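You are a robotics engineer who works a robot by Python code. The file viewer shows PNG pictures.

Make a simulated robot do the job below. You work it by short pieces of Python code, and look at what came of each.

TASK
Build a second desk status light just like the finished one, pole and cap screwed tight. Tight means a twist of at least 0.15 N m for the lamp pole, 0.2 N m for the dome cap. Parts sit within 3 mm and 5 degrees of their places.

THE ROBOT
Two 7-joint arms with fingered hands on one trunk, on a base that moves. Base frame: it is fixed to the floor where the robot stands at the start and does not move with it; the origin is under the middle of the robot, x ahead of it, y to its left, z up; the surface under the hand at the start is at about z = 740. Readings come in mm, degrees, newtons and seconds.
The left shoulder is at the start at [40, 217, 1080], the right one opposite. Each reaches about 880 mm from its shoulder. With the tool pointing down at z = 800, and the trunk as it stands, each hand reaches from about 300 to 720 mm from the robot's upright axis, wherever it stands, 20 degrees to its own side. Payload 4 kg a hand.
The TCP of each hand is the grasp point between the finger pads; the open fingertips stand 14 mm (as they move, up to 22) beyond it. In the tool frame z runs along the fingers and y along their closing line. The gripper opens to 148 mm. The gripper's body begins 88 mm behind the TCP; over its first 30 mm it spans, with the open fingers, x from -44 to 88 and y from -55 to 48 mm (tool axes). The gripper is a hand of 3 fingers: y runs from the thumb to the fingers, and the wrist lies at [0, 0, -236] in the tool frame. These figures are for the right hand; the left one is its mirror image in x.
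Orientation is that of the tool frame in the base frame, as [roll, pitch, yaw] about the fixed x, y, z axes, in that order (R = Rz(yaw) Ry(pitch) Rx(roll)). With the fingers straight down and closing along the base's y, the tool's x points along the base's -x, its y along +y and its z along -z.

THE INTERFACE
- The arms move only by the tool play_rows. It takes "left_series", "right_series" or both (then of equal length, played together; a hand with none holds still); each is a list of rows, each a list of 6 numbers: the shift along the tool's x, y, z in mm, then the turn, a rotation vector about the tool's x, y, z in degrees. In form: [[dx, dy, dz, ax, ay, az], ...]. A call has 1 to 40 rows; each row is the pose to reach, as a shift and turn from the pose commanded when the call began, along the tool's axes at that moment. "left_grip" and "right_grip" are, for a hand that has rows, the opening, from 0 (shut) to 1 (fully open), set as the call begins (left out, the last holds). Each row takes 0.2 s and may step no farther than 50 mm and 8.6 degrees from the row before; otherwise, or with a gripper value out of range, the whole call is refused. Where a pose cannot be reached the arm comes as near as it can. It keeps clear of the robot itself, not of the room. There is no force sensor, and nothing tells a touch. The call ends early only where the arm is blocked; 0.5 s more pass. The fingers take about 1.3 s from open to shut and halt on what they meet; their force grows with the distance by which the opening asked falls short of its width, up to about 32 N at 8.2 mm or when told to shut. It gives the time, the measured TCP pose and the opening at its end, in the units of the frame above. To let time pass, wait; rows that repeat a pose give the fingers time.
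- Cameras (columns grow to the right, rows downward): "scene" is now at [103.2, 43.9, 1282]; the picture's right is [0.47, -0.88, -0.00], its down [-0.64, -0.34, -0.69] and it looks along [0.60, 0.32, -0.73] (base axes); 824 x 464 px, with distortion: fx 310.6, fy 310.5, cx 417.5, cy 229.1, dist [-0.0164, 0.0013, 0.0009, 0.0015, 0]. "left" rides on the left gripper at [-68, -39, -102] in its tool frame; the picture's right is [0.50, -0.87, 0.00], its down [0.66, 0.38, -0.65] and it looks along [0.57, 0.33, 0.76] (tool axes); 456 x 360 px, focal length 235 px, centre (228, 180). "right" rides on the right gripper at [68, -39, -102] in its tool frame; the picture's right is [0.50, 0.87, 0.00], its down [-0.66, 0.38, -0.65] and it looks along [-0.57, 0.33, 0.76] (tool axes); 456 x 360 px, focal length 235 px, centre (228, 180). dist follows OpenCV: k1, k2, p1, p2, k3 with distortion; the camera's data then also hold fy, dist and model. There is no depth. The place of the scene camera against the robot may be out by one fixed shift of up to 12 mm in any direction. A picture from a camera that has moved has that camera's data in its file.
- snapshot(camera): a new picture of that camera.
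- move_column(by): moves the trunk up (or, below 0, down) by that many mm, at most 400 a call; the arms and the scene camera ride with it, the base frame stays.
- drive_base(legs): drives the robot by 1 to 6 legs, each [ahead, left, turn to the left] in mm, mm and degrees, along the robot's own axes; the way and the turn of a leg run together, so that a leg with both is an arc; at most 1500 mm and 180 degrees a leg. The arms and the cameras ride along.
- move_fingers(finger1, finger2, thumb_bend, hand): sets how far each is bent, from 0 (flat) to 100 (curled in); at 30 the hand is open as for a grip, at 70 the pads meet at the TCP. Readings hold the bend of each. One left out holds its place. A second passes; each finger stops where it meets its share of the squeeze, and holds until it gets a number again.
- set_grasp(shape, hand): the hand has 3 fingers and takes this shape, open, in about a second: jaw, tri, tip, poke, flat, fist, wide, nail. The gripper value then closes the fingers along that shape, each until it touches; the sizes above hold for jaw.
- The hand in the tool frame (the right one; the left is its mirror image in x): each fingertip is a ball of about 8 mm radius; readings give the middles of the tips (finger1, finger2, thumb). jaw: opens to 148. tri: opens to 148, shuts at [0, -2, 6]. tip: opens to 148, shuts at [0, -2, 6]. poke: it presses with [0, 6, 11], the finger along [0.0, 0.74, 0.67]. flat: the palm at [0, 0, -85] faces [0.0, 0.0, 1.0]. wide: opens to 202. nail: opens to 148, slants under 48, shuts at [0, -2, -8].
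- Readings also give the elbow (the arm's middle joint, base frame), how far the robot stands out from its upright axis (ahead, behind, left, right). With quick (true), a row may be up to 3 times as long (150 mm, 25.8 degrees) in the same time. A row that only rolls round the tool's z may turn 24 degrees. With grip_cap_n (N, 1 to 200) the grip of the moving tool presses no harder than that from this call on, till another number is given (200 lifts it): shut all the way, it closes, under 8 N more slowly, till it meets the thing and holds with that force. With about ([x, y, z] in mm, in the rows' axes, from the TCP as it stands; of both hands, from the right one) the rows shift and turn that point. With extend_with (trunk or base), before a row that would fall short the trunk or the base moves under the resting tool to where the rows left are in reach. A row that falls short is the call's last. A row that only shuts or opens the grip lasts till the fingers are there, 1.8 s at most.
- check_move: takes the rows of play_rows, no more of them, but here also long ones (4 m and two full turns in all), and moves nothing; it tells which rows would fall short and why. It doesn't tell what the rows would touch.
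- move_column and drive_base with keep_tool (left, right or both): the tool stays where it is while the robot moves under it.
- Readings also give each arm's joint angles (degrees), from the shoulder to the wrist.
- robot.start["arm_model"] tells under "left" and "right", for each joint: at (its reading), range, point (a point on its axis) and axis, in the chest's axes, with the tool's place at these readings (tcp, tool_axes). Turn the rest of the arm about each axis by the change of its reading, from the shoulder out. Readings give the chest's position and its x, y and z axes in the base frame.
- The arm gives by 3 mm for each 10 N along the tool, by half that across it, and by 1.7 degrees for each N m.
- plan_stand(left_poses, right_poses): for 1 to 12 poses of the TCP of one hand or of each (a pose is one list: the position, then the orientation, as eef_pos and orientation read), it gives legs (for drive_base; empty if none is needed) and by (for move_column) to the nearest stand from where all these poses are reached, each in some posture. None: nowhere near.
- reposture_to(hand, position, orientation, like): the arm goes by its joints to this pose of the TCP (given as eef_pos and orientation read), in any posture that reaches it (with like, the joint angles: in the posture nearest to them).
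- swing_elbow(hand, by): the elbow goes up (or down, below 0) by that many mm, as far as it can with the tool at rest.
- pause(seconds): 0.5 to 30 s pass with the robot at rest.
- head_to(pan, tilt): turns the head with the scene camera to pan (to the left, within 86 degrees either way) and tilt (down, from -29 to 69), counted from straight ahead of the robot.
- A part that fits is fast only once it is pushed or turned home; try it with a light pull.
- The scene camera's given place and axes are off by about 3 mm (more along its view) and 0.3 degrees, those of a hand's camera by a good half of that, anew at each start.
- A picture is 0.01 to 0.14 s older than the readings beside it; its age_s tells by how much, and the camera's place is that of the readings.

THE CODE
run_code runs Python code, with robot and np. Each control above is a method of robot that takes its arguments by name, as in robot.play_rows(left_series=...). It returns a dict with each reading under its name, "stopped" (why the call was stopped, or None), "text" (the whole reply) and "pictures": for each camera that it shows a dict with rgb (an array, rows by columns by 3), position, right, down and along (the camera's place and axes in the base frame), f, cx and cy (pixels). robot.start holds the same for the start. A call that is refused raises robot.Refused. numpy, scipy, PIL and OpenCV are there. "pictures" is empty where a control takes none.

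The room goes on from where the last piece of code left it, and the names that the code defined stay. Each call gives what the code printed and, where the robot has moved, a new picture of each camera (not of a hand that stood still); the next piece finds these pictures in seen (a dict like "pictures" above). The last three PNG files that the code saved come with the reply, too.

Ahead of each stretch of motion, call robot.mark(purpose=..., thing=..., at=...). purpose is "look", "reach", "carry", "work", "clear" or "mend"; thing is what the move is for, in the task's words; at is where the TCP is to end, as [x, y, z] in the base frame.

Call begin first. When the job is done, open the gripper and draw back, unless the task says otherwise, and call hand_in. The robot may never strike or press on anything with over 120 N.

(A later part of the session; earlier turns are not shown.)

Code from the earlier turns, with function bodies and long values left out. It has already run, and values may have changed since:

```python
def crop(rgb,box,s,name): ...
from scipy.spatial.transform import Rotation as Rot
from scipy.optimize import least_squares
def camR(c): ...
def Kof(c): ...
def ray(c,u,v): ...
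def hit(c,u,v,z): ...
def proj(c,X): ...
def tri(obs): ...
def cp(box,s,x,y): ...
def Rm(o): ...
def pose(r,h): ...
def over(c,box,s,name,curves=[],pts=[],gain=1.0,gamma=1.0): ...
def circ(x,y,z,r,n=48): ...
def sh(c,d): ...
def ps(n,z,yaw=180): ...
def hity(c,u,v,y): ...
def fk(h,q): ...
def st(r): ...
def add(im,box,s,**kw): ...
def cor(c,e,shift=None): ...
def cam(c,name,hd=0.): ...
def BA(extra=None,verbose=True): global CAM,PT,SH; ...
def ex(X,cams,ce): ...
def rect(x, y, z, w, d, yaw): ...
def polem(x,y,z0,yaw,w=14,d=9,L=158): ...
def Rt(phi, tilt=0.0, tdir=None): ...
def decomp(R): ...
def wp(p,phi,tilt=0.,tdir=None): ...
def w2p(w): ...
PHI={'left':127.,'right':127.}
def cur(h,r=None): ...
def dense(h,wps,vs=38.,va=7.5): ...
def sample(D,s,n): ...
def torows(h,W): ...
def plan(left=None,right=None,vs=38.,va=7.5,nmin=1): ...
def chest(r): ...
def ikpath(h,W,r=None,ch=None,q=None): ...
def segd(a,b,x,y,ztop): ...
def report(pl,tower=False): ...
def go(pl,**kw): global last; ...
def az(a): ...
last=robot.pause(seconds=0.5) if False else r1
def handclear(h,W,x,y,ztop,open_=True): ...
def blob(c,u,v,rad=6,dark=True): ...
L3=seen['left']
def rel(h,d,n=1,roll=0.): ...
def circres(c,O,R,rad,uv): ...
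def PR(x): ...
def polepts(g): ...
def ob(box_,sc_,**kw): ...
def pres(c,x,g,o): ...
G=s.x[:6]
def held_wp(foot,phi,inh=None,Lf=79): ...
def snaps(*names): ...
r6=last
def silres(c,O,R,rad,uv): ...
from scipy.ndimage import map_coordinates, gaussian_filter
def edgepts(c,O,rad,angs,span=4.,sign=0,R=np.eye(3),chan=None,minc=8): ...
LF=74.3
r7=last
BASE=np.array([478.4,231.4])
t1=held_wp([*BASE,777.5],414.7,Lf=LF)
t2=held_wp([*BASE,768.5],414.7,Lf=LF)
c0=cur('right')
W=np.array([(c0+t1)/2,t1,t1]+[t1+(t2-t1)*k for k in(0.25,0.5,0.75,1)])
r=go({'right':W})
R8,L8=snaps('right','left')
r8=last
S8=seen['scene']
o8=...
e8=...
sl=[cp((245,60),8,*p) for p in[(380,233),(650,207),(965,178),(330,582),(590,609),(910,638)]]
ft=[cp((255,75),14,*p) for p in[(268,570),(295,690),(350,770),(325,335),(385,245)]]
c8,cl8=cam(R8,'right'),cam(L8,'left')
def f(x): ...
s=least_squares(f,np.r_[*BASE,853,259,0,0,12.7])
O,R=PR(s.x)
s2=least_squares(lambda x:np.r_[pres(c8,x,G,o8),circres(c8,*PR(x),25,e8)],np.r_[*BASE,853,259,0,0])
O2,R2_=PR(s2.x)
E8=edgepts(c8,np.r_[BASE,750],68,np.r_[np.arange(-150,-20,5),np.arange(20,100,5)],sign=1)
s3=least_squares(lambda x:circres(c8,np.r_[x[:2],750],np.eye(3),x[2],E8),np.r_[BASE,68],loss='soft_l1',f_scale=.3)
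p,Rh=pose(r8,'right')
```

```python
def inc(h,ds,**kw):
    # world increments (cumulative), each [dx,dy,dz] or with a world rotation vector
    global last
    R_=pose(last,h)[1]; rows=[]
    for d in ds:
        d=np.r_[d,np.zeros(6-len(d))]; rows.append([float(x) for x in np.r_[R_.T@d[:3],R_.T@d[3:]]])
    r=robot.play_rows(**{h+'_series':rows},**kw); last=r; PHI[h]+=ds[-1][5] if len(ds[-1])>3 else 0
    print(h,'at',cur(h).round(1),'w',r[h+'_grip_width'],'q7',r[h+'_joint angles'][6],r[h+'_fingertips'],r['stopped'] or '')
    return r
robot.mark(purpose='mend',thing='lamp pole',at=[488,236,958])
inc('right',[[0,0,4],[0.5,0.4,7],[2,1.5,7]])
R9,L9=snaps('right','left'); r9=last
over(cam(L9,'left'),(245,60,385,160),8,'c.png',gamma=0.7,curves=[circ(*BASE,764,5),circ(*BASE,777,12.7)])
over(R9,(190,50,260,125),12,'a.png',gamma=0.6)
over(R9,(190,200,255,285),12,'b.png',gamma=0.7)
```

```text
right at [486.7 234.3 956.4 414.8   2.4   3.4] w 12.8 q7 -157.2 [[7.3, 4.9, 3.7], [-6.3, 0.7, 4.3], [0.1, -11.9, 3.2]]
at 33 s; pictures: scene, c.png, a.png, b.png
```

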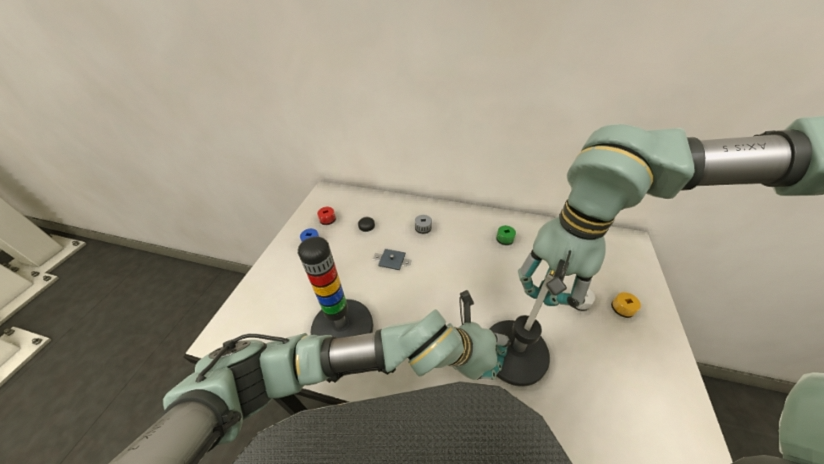

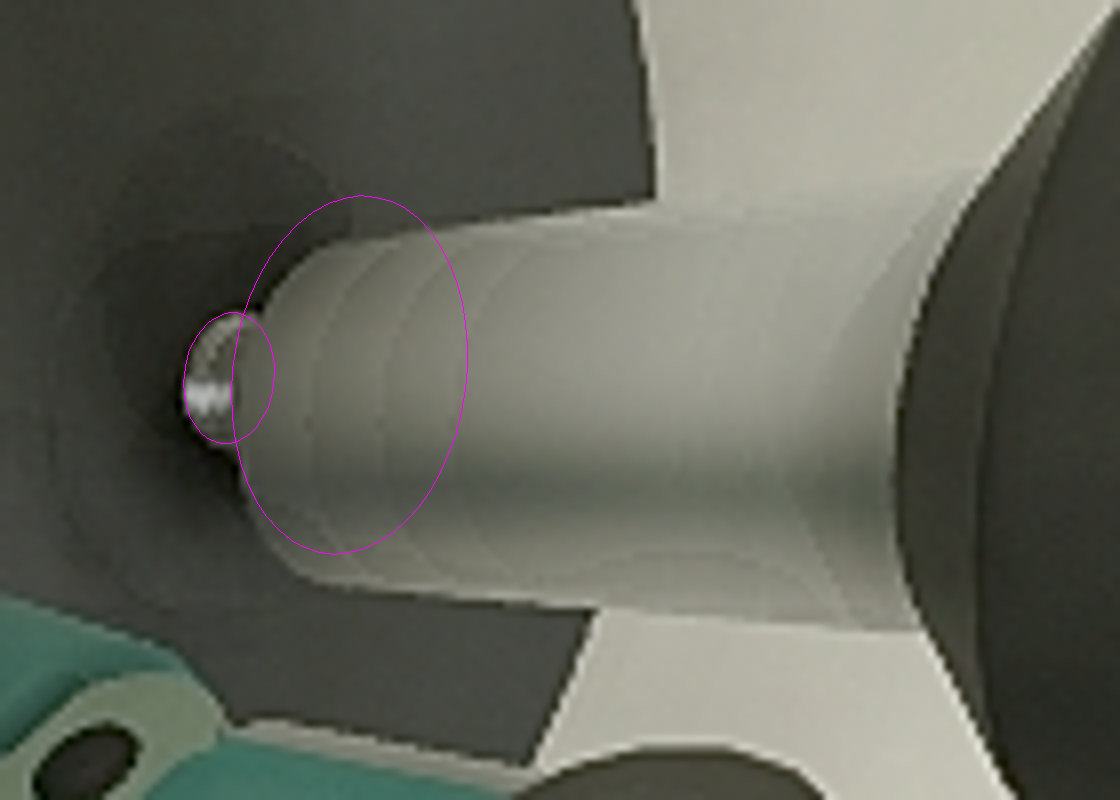

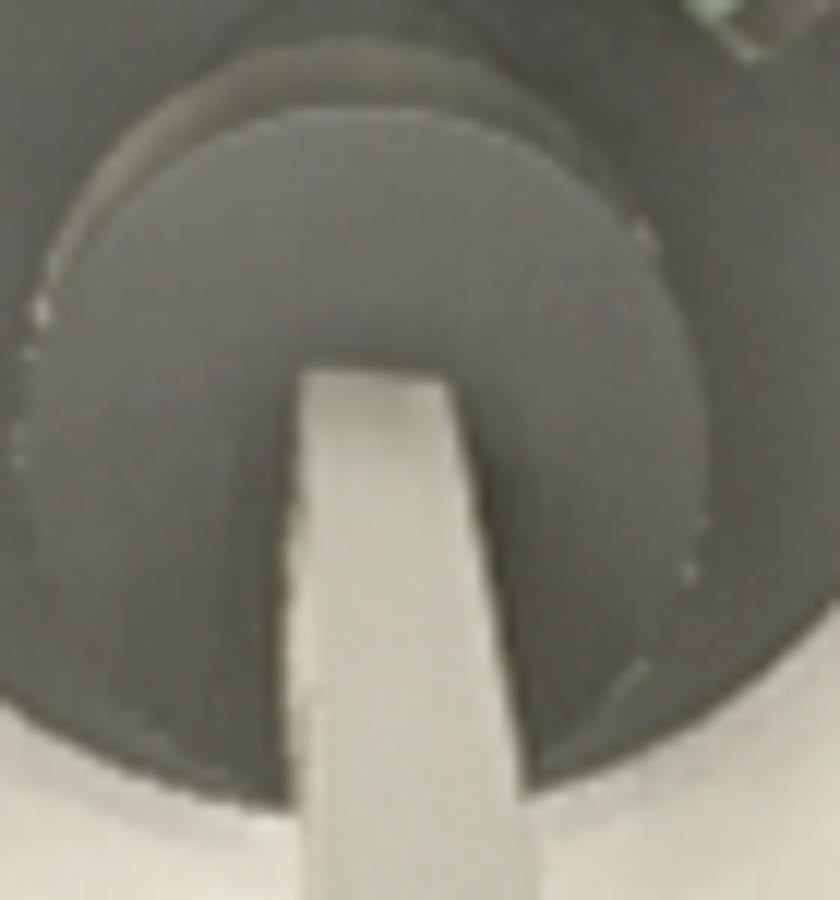

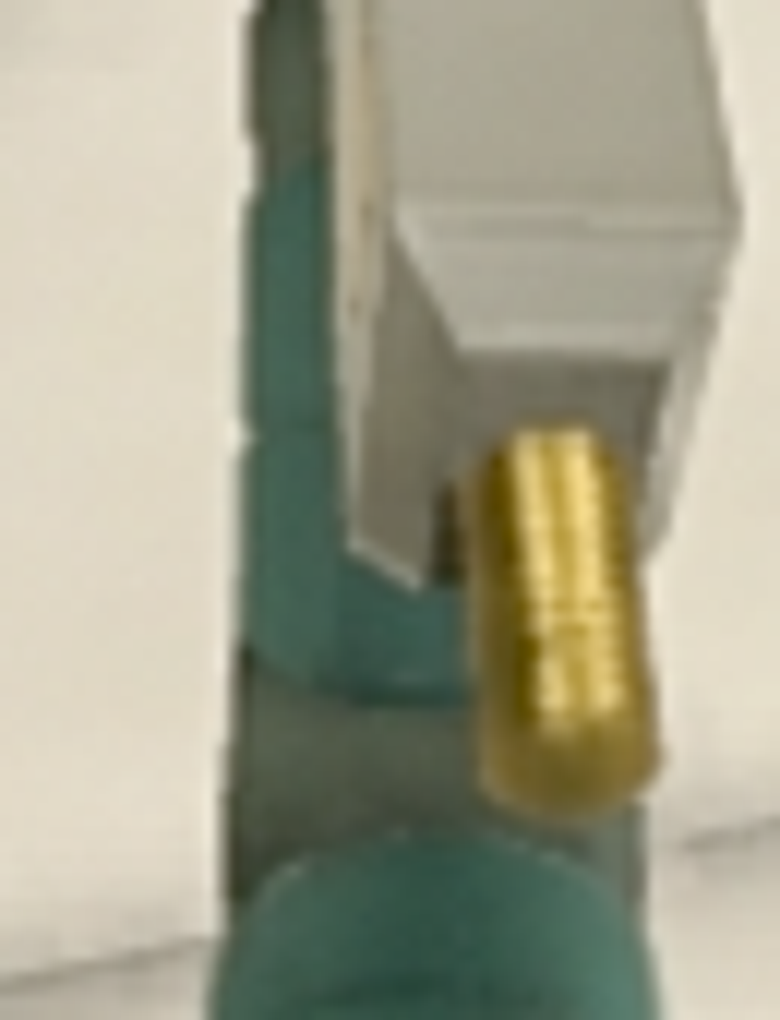

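```python
inc('right',[[0,0,2],[0,0,4]])
R10,L10=snaps('right','left'); r10=last
over(cam(L10,'left'),(245,60,385,160),8,'c.png',gamma=0.7,curves=[circ(*BASE,764,5),circ(*BASE,780,12.7)])
over(R10,(190,50,260,125),12,'a.png',gamma=0.6)
over(R10,(190,200,255,285),12,'b.png',gamma=0.7)
```

```text
right at [488.3 234.5 960.5 414.8   2.3   3.5] w 12.8 q7 -157.5 [[7.3, 4.9, 3.7], [-6.3, 0.7, 4.3], [0.1, -11.9, 3.2]]
at 34 s; pictures: scene, right, c.png, a.png, b.png
```

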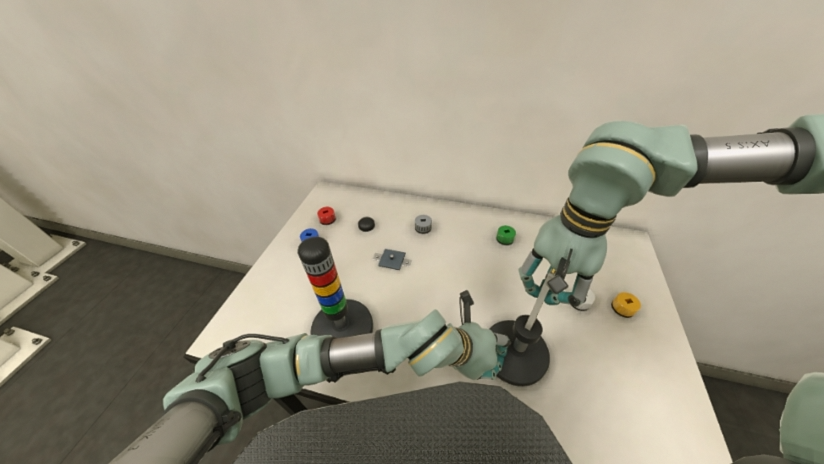

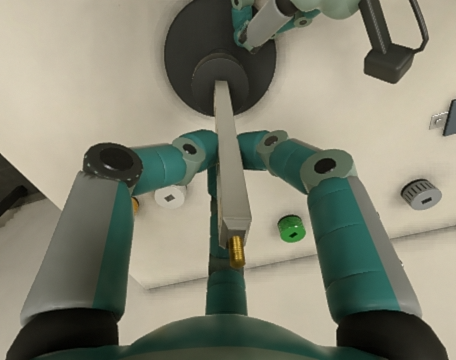

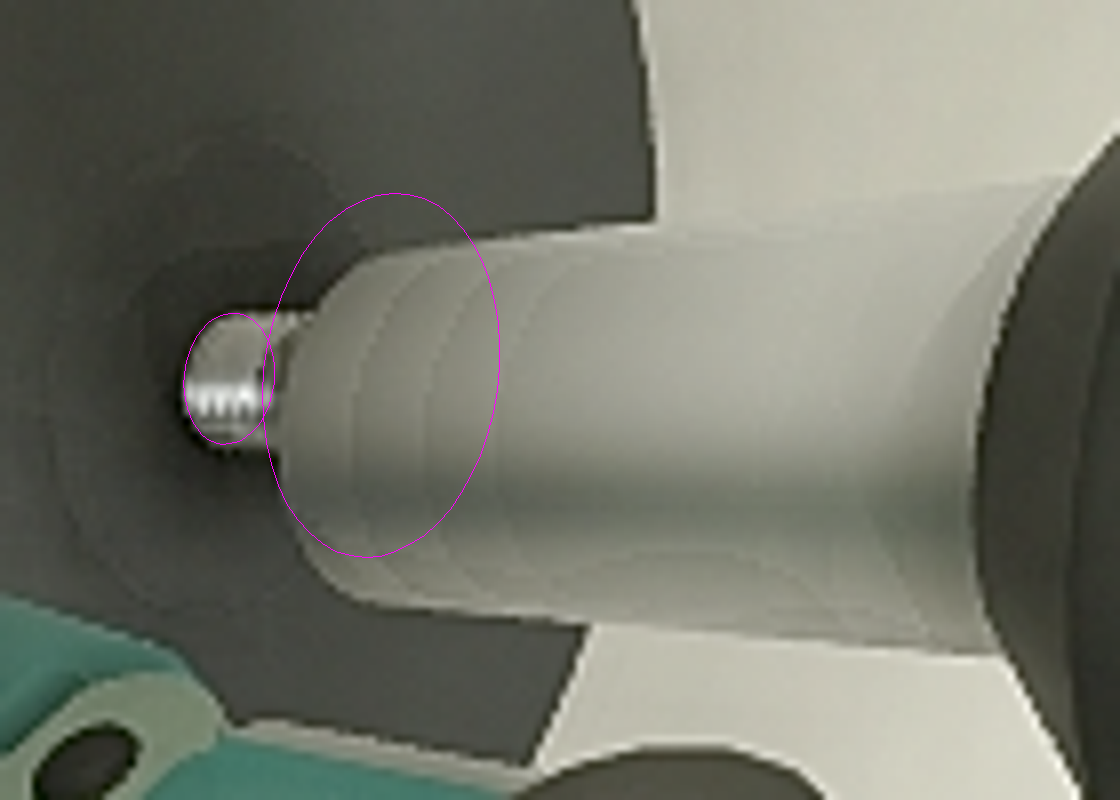

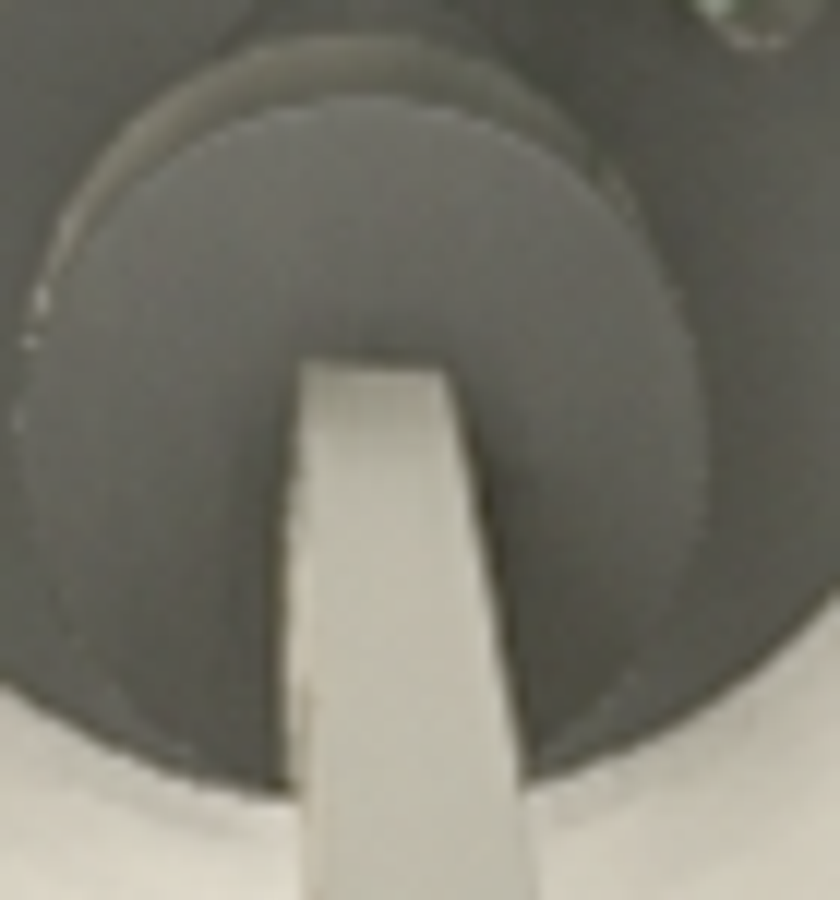

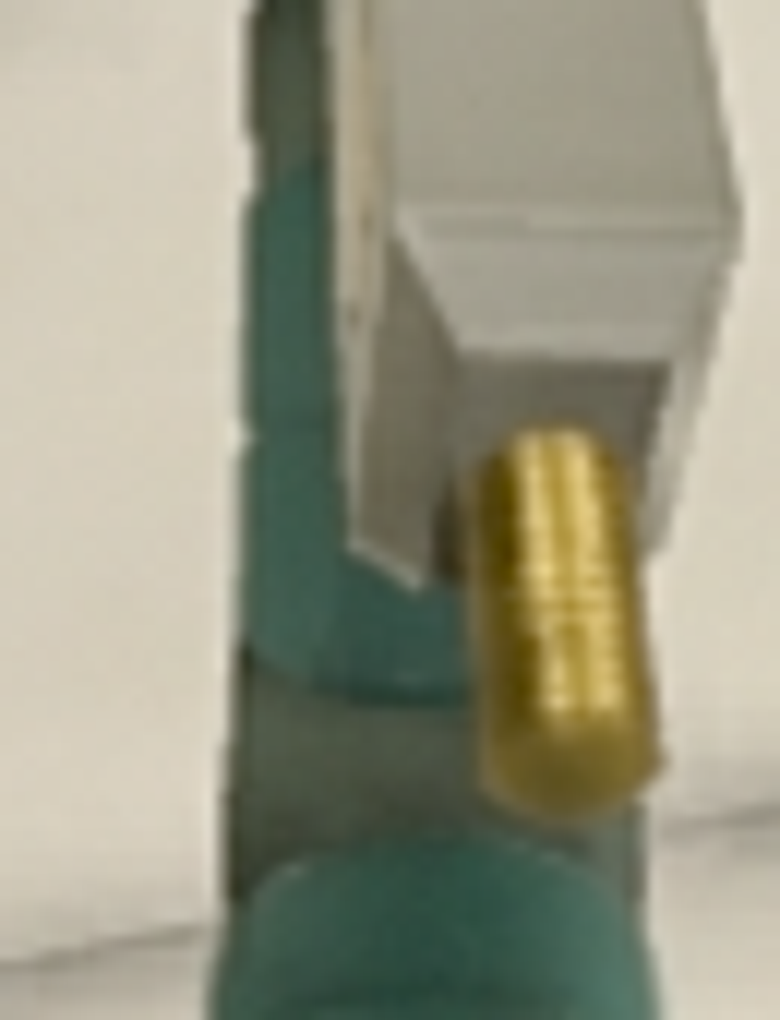

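```python
def fitpole(Rr,Ll,o,e,sl,ft,x0=None):
    c,cl=cam(Rr,'right'),cam(Ll,'left')
    E=edgepts(c,np.r_[BASE,750],68,np.r_[np.arange(-150,-20,5),np.arange(20,100,5)],sign=1)
    b=least_squares(lambda x:circres(c,np.r_[x[:2],750],np.eye(3),68.4,E),BASE,loss='soft_l1',f_scale=.3).x
    # turn the right camera so that the base lies where the left camera sees it
    a0=np.r_[b,750]-c['position'];a1=np.r_[BASE,750]-c['position']; v=np.cross(a0,a1)/np.linalg.norm(a0)/np.linalg.norm(a1); Q=Rot.from_rotvec(v).as_matrix()
    c=dict(c); c['right'],c['down'],c['along']=Q@c['right'],Q@c['down'],Q@c['along']
    def f(x):
        O,R=PR(x); F=O-LF*R[:,2]
        return np.r_[pres(c,x,G,o),circres(c,O,R,25,e),silres(cl,F,R,x[6],sl),circres(cl,F,R,x[6],ft)*0.5]
    s=least_squares(f,np.r_[*BASE,853,259,0,0,12.7]); O,R=PR(s.x)
    print('base seen',b,'pose',s.x,'rms',s.fun.std().round(2),'foot-stud',O-LF*R[:,2]-np.r_[BASE,0],'grip-stud',O+103*R[:,2]-np.r_[BASE,0]); return s.x
BASE=np.array([478.3,231.2])
X8=fitpole(R8,L8,o8,e8,sl,ft)
o10={**ob((190,200),12,n=(393,207),r=(742,218),l=(350,548),tn=(462,352),tr=(668,362),tl=(425,588),s=(568,775)),**ob((190,50),12,bn=(302,358),br=(445,371))}
e10=[cp((190,50),12,*p) for p in[(365,95),(190,150),(540,142),(70,275),(18,450),(708,460),(668,285),(80,660),(190,755),(640,665)]]
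sl10=[cp((245,60),8,*p) for p in[(420,246),(650,221),(1060,178),(370,602),(585,622),(995,657)]]
ft10=[cp((245,60),8,*p) for p in[(279,450),(290,520),(325,580),(312,320),(350,268)]]
X10=fitpole(R10,L10,o10,e10,sl10,ft10)
```

```text
base seen [477.17 229.64] pose [477.2  230.65 850.77 259.51  -0.91   0.7   12.68] rms 0.39 foot-stud [ -2.    -1.73 776.48] grip-stud [  0.15   1.08 953.75]
base seen [479.55 231.66] pose [478.08 230.2  853.7  258.75  -1.49   1.86  12.7 ] rms 0.61 foot-stud [ -2.64  -2.93 779.46] grip-stud [  3.12   1.69 956.61]
at 34 s; pictures: none, as the robot has not moved
```

```python
def correct(X,dz,foot_off=None):
    O,R=PR(X); F=O-LF*R[:,2]
    if foot_off is not None: F[:2]=BASE+foot_off
    Gp=O+103*R[:,2]; a=(Gp-F)/np.linalg.norm(Gp-F); v=np.cross(a,[0,0,1.]); p=pose(last,'right')[0]
    pn=np.r_[BASE,F[2]+dz]+Rot.from_rotvec(v).as_matrix()@(p-F); return np.r_[pn-p,np.degrees(v)]
d=correct(X10,-1.0,np.array([-3.1,-2.5])); print(d)
inc('right',[d*0.5,d])
R11,L11=snaps('right','left'); r11=last
over(cam(L11,'left'),(245,60,385,160),8,'c.png',gamma=0.7,curves=[circ(*BASE,764,5),circ(*BASE,778.5,12.7)])
over(R11,(190,50,260,125),12,'a.png',gamma=0.6)
over(R11,(190,200,255,285),12,'b.png',gamma=0.7)
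```

```text
[-3.26 -1.78 -0.57  1.35 -2.01  0.  ]
right at [484.5 233.2 960.  414.8   3.8   1.6] w 12.8 q7 -154.8 [[7.3, 4.9, 3.7], [-5.9, 1.7, 4.8], [0.1, -11.9, 3.2]]
at 35 s; pictures: scene, right, c.png, a.png, b.png
```

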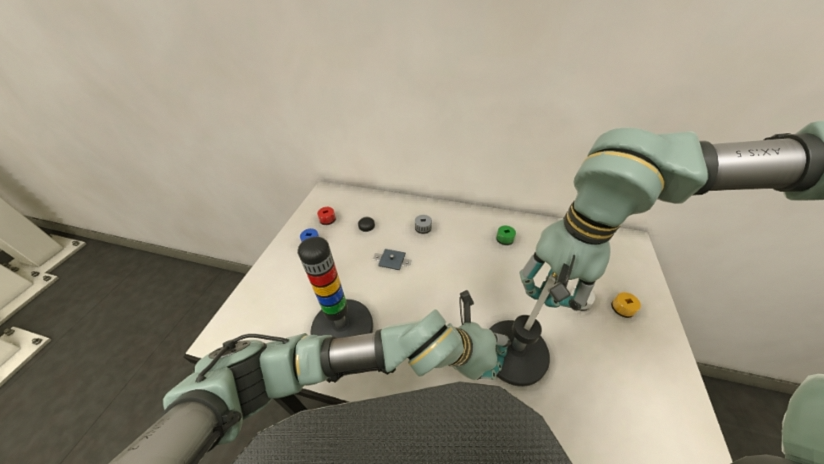

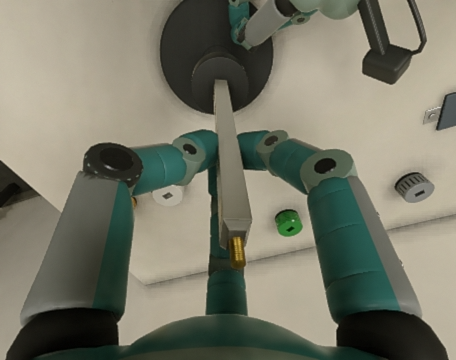

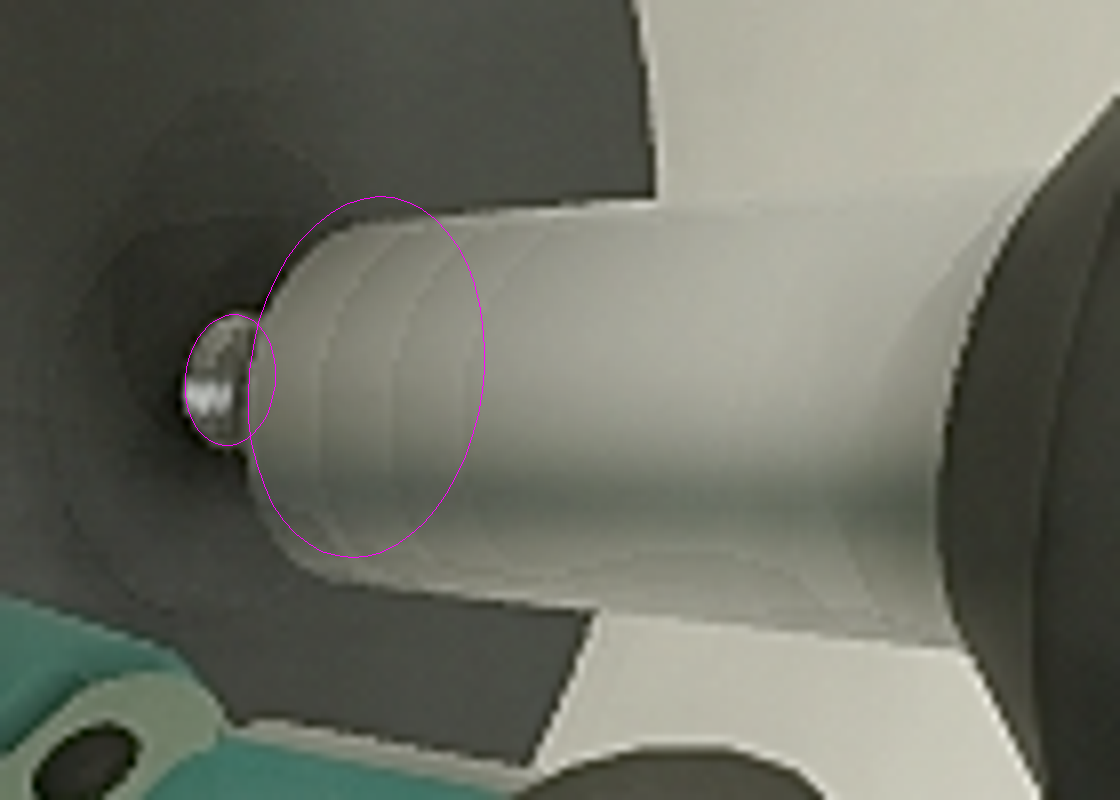

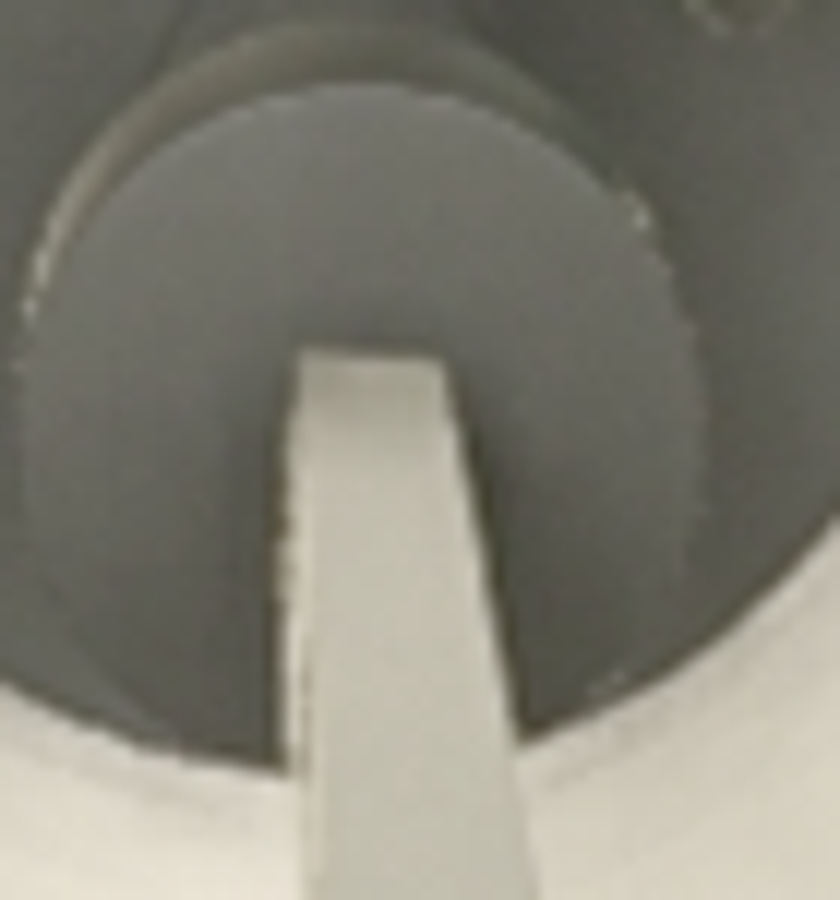

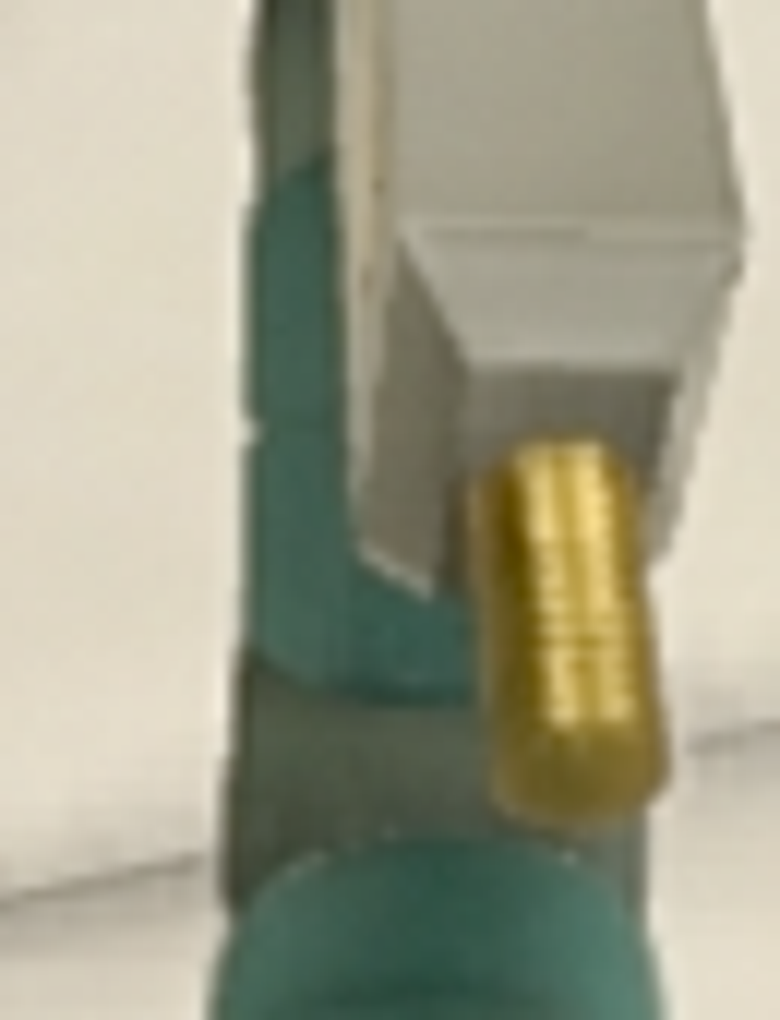

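```python
o11={**ob((190,200),12,n=(400,220),r=(746,230),l=(360,555),tn=(470,362),tr=(678,372),tl=(435,598),s=(578,780)),**ob((190,50),12,bn=(300,347),br=(445,360))}
e11=[cp((190,50),12,*p) for p in[(365,82),(190,138),(540,130),(65,270),(17,440),(707,440),(668,270),(70,650),(150,728),(615,680)]]
sl11=[cp((245,60),8,*p) for p in[(400,217),(650,198),(1030,172),(350,582),(590,611),(955,647)]]
ft11=[cp((245,60),8,*p) for p in[(248,450),(262,510),(300,565),(268,315),(315,245)]]
X11=fitpole(R11,L11,o11,e11,sl11,ft11)
```

```text
base seen [479.26 231.63] pose [477.36 231.28 853.78 259.09   0.04   0.53  12.81] rms 0.57 foot-stud [ -1.63   0.13 779.48] grip-stud [  0.     0.02 956.78]
at 35 s; pictures: none, as the robot has not moved
```

```python
robot.mark(purpose='carry',thing='lamp pole',at=[484,233,950])
a=-np.degrees(2.8/177)
inc('right',[[0,0,-0.5,0,a,0],[0,0,-2,0,a,0],[0,0,-5,0,a,0],[0,0,-8,0,a,0],[0,0,-10,0,a,0]])
R12,L12=snaps('right','left'); r12=last
over(cam(L12,'left'),(245,60,385,160),8,'c.png',gamma=0.7,curves=[circ(*BASE,764,12.7),circ(*BASE,770,12.7)])
```

```text
right at [483.4 232.1 950.6 414.8   3.8   0.5] w 12.8 q7 -152.7 [[7.3, 4.9, 3.7], [-5.9, 1.7, 4.8], [0.1, -11.9, 3.2]]
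at 36 s; pictures: scene, right, c.png
```

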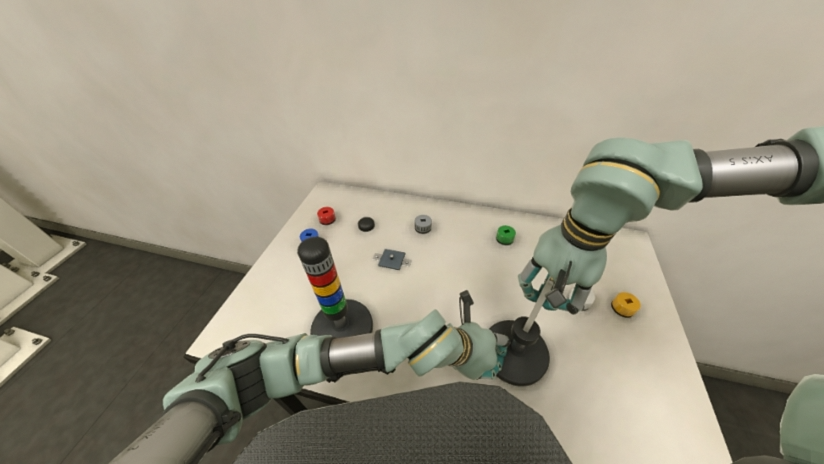

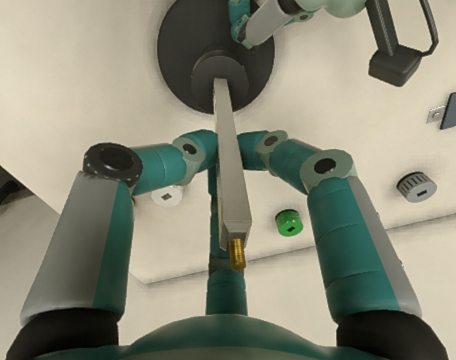

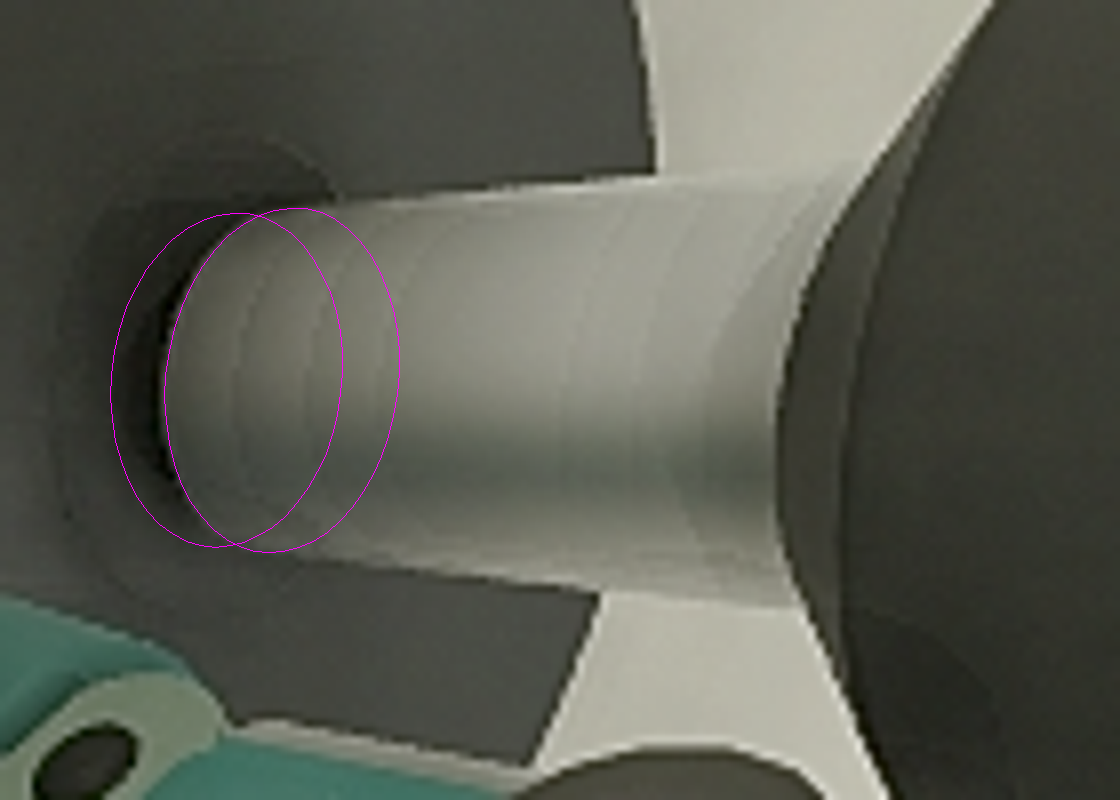

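```python
def turn(h,angs,dzs,about,**kw):
    # clockwise (seen from above) about the vertical through the tool point 'about'
    global last
    R_=pose(last,h)[1]; dn=R_.T@[0,0,-1.]
    rows=[[float(x) for x in np.r_[dn*dz,dn*a]] for a,dz in zip(angs,dzs)]
    r=robot.play_rows(**{h+'_series':rows},about=[float(x) for x in about],**kw); last=r; PHI[h]-=angs[-1]
    p,R_=pose(r,h); print(h,'at',cur(h).round(1),'pivot',(p+R_@np.array(about)).round(1),'w',r[h+'_grip_width'],'q',r[h+'_joint angles'],r[h+'_fingertips'],r['stopped'] or '')
    return r
robot.mark(purpose='work',thing='lamp pole',at=[*BASE,947])
AB=[4.3,-5.6,3.5]
angs=np.r_[0,0,np.arange(1,19)*8.3]; dzs=np.r_[1.5,3,3+np.arange(1,19)*0.04]
turn('right',angs,dzs,AB)
R13,L13=snaps('right','left'); r13=last
over(cam(L13,'left'),(245,60,385,160),8,'c.png',gamma=0.7,curves=[circ(*BASE,764,12.7),circ(*BASE,770,12.7)])
```

```text
right at [472.6 229.  949.2 265.7  -2.9  -2.7] pivot [477.5 234.1 945.7] w 13.0 q [102.1, 59.4, -102.8, 138.6, -122.7, 106.2, -3.8] [[7.3, 4.9, 3.7], [-5.9, 1.7, 4.8], [0.1, -11.9, 3.2]]
at 41 s; pictures: scene, right, c.png
```

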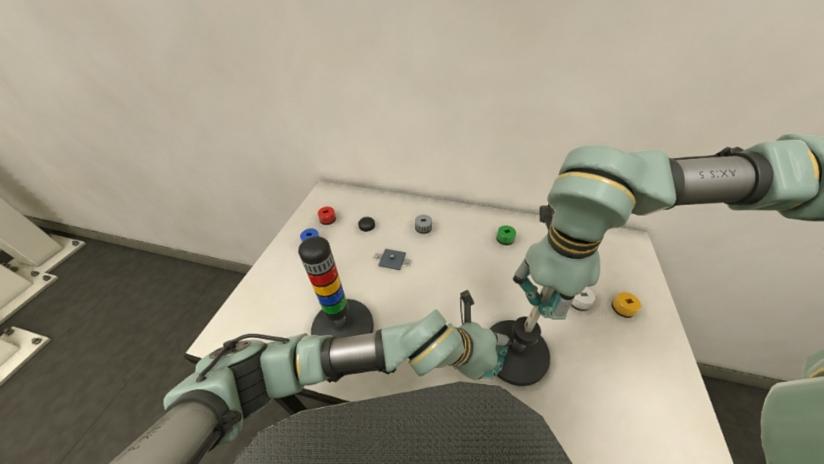

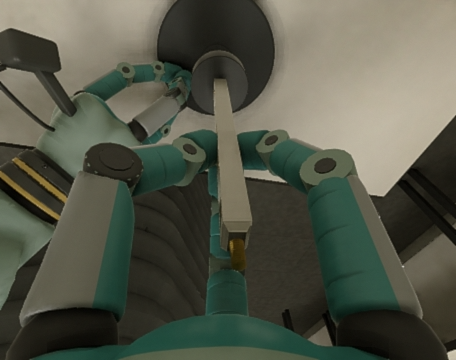

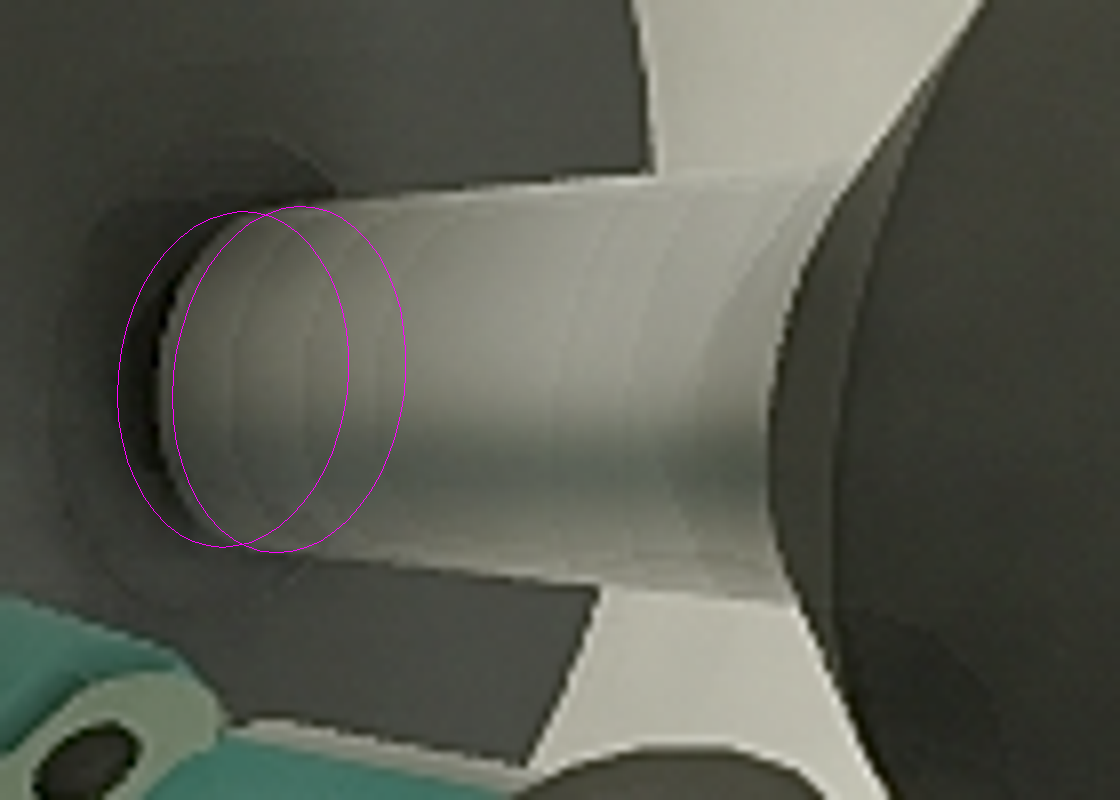

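```python
def edge1d(c,p0,p1,n=None):
    g=c['rgb'].astype(float).mean(2); p0=np.array(p0,float);p1=np.array(p1,float);L_=np.linalg.norm(p1-p0); t=np.arange(0,L_,0.25); e=(p1-p0)/L_; nn=np.array([-e[1],e[0]])
    pr=np.mean([map_coordinates(g,[(p0[1]+t*e[1]+k*nn[1]),(p0[0]+t*e[0]+k*nn[0])],order=1) for k in(-1,0,1)],0)
    m=np.abs(pr[4:]-pr[:-4]);tt=t[2:-2];i=m.argmax();lo,hi=max(0,i-4),i+5;w=np.clip(m[lo:hi]-.5*m[i],0,None); return (p0+e*(w@tt[lo:hi])/w.sum()).round(2)
def lmeas(c): return dict(rimR=edge1d(c,(318,70),(334,70))[0],rimL=edge1d(c,(148,80),(164,80))[0],foot=edge1d(c,(255,108),(272,108))[0],collar=edge1d(c,(325,115),(350,115))[0],up=edge1d(c,(320,76),(320,90))[1],dn=edge1d(c,(312,126),(312,140))[1])
for c in (L3,L8,L12,L13): print({k:float(v) for k,v in lmeas(c).items()})
over(cam(R13,'right'),(150,0,290,130),8,'a.png',gamma=0.6,curves=[circ(*BASE,750,68.4),circ(*BASE,843.3,25)])
```

```text
{'rimR': 325.49, 'rimL': 154.51, 'foot': 267.5, 'collar': 325.58, 'up': 86.66, 'dn': 133.78}
{'rimR': 325.5, 'rimL': 154.5, 'foot': 267.52, 'collar': 340.81, 'up': 85.53, 'dn': 135.49}
{'rimR': 325.53, 'rimL': 154.49, 'foot': 264.52, 'collar': 341.49, 'up': 82.08, 'dn': 132.49}
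{'rimR': 325.49, 'rimL': 154.5, 'foot': 264.42, 'collar': 340.49, 'up': 81.51, 'dn': 131.91}
at 41 s; pictures: a.png
```

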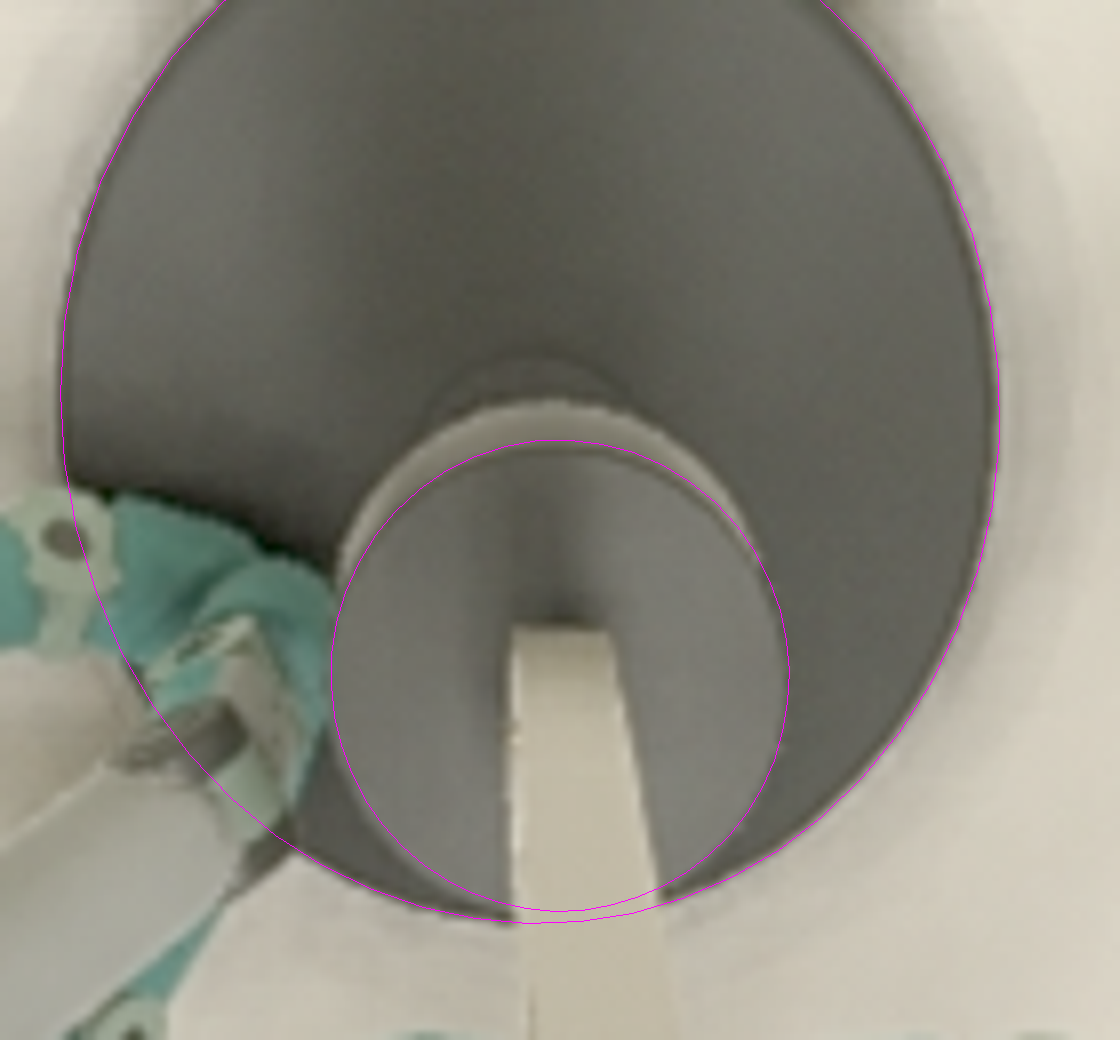

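```python
angs=np.arange(1,21)*8.3; dzs=np.arange(1,21)*0.035
turn('right',angs,dzs,AB)
R14,L14=snaps('right','left'); r14=last
print({k:float(v) for k,v in lmeas(L14).items()})
over(cam(L14,'left'),(245,60,385,160),8,'c.png',gamma=0.7,curves=[circ(*BASE,764,12.7),circ(*BASE,770,12.7)])
```

```text
right at [482.9 237.6 949.3  99.4   2.4   3.5] pivot [479.4 231.5 945.8] w 13.0 q [81.4, 63.4, -77.3, 133.3, -124.4, 113.9, 149.8] [[7.3, 4.9, 3.7], [-5.9, 1.7, 4.8], [0.1, -11.9, 3.2]] 
{'rimR': 325.52, 'rimL': 154.5, 'foot': 263.46, 'collar': 338.5, 'up': 82.06, 'dn': 132.5}
at 45 s; pictures: scene, right, c.png
```

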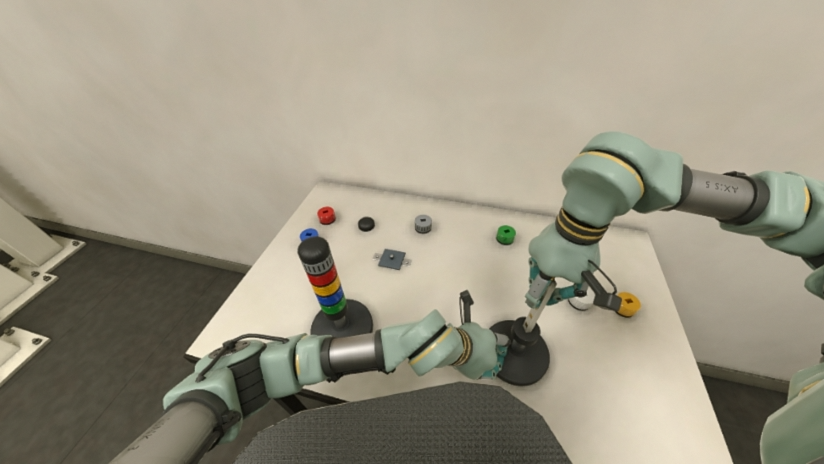

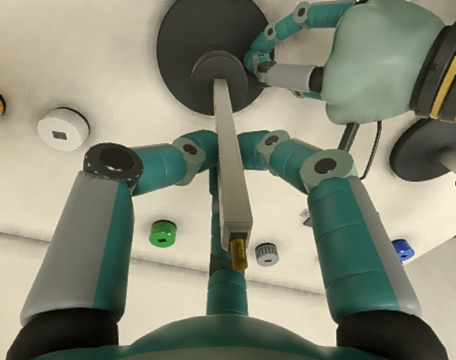

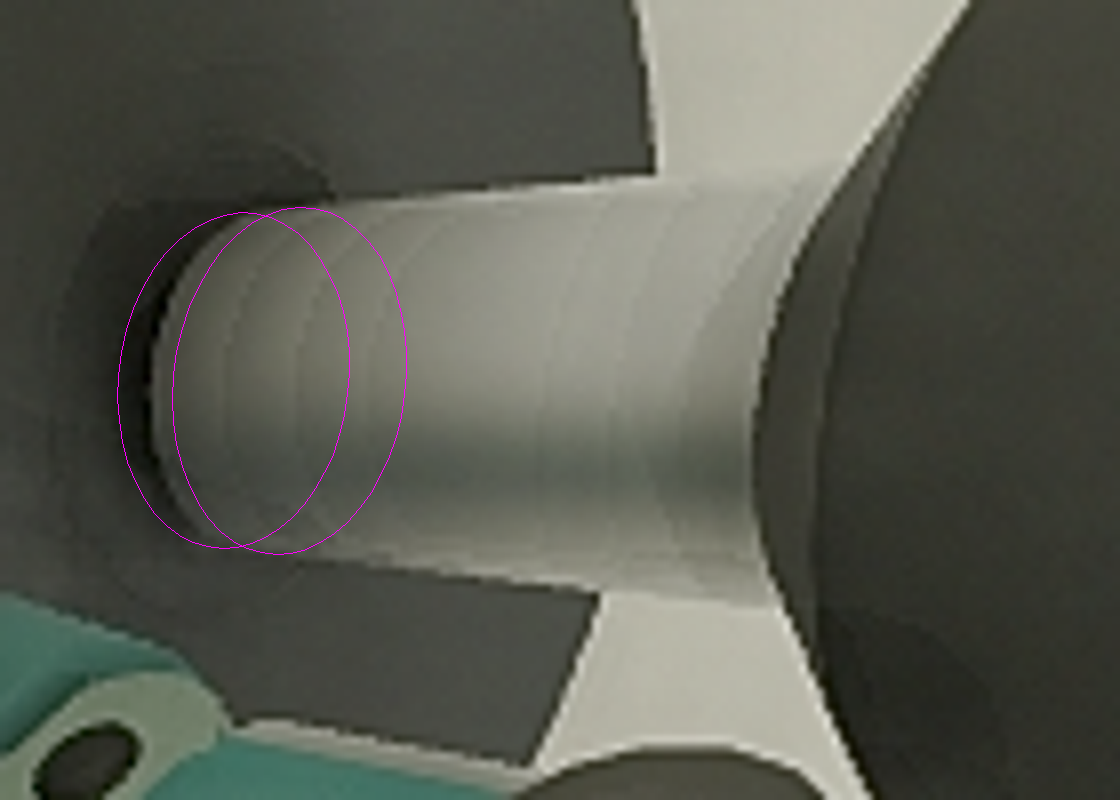

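```python
def rows_unwrapped(h,W):
    rows=torows(h,W); prev=np.zeros(3)
    for rw in rows:
        v=np.array(rw[3:]); n=np.linalg.norm(v)
        if n>1e-6:
            cands=[v*(n+360*k)/n for k in(-1,0,1)]; v=min(cands,key=lambda c:np.linalg.norm(c-prev))
        rw[3:]=[float(x) for x in v]; prev=v
    return rows
def go(pl,check=True,**kw):
    global last
    rows={h+'_series':rows_unwrapped(h,W) for h,W in pl.items()}
    if check:
        t=robot.check_move(**rows)['text']
        if not t.startswith('every row'): print('NOT MOVED:',t); raise RuntimeError('short')
    r=robot.play_rows(**rows,**kw); last=r
    for h,W in pl.items():
        PHI[h]=W[-1][3]; print(h,'at',cur(h).round(1),'err',(cur(h)-W[-1]).round(1),'w',r[h+'_grip_width'],'q',r[h+'_joint angles'],'elbow',r[h+'_elbow'])
    if r['stopped']: print('STOPPED',r['stopped'])
    return r
def ease(a,b,step):
    n=int(np.ceil(abs(b-a)/step+1.0)); k=np.arange(n)+.5; v=np.minimum(1,np.minimum((k+0.5)/2,(n-k+0.5)/2)); return a+(b-a)*np.cumsum(v)/v.sum()
robot.mark(purpose='work',thing='lamp pole',at=[*BASE,947])
c0=cur('right'); ph=393.6; z=947.
mid=wp([*BASE,z],c0[3]+3)
W=[c0,c0*0.5+mid*0.5,mid]+[wp([*BASE,z],a) for a in ease(c0[3]+3,ph-3,23.5)]+[wp([*(BASE-6*az(ph)),z],ph)]
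r=go({'right':np.array(W)},right_grip=0.33)
R15,=snaps('right'); r15=last
over(cam(R15,'right'),(165,20,295,300),4,'a.png',curves=polem(*BASE,842,123.6,14.6,9.7,157.6))
```

```text
right at [471.5 226.4 942.8 393.8  -0.5   0. ] err [-1.8 -1.5 -4.2  0.2 -0.5  0. ] w 48.5 q [112.6, 59.9, -117.4, 138.2, -115.6, 92.1, -128.7] elbow [542.5, -32.7, 1247.1]
at 50 s; pictures: scene, right, a.png
```

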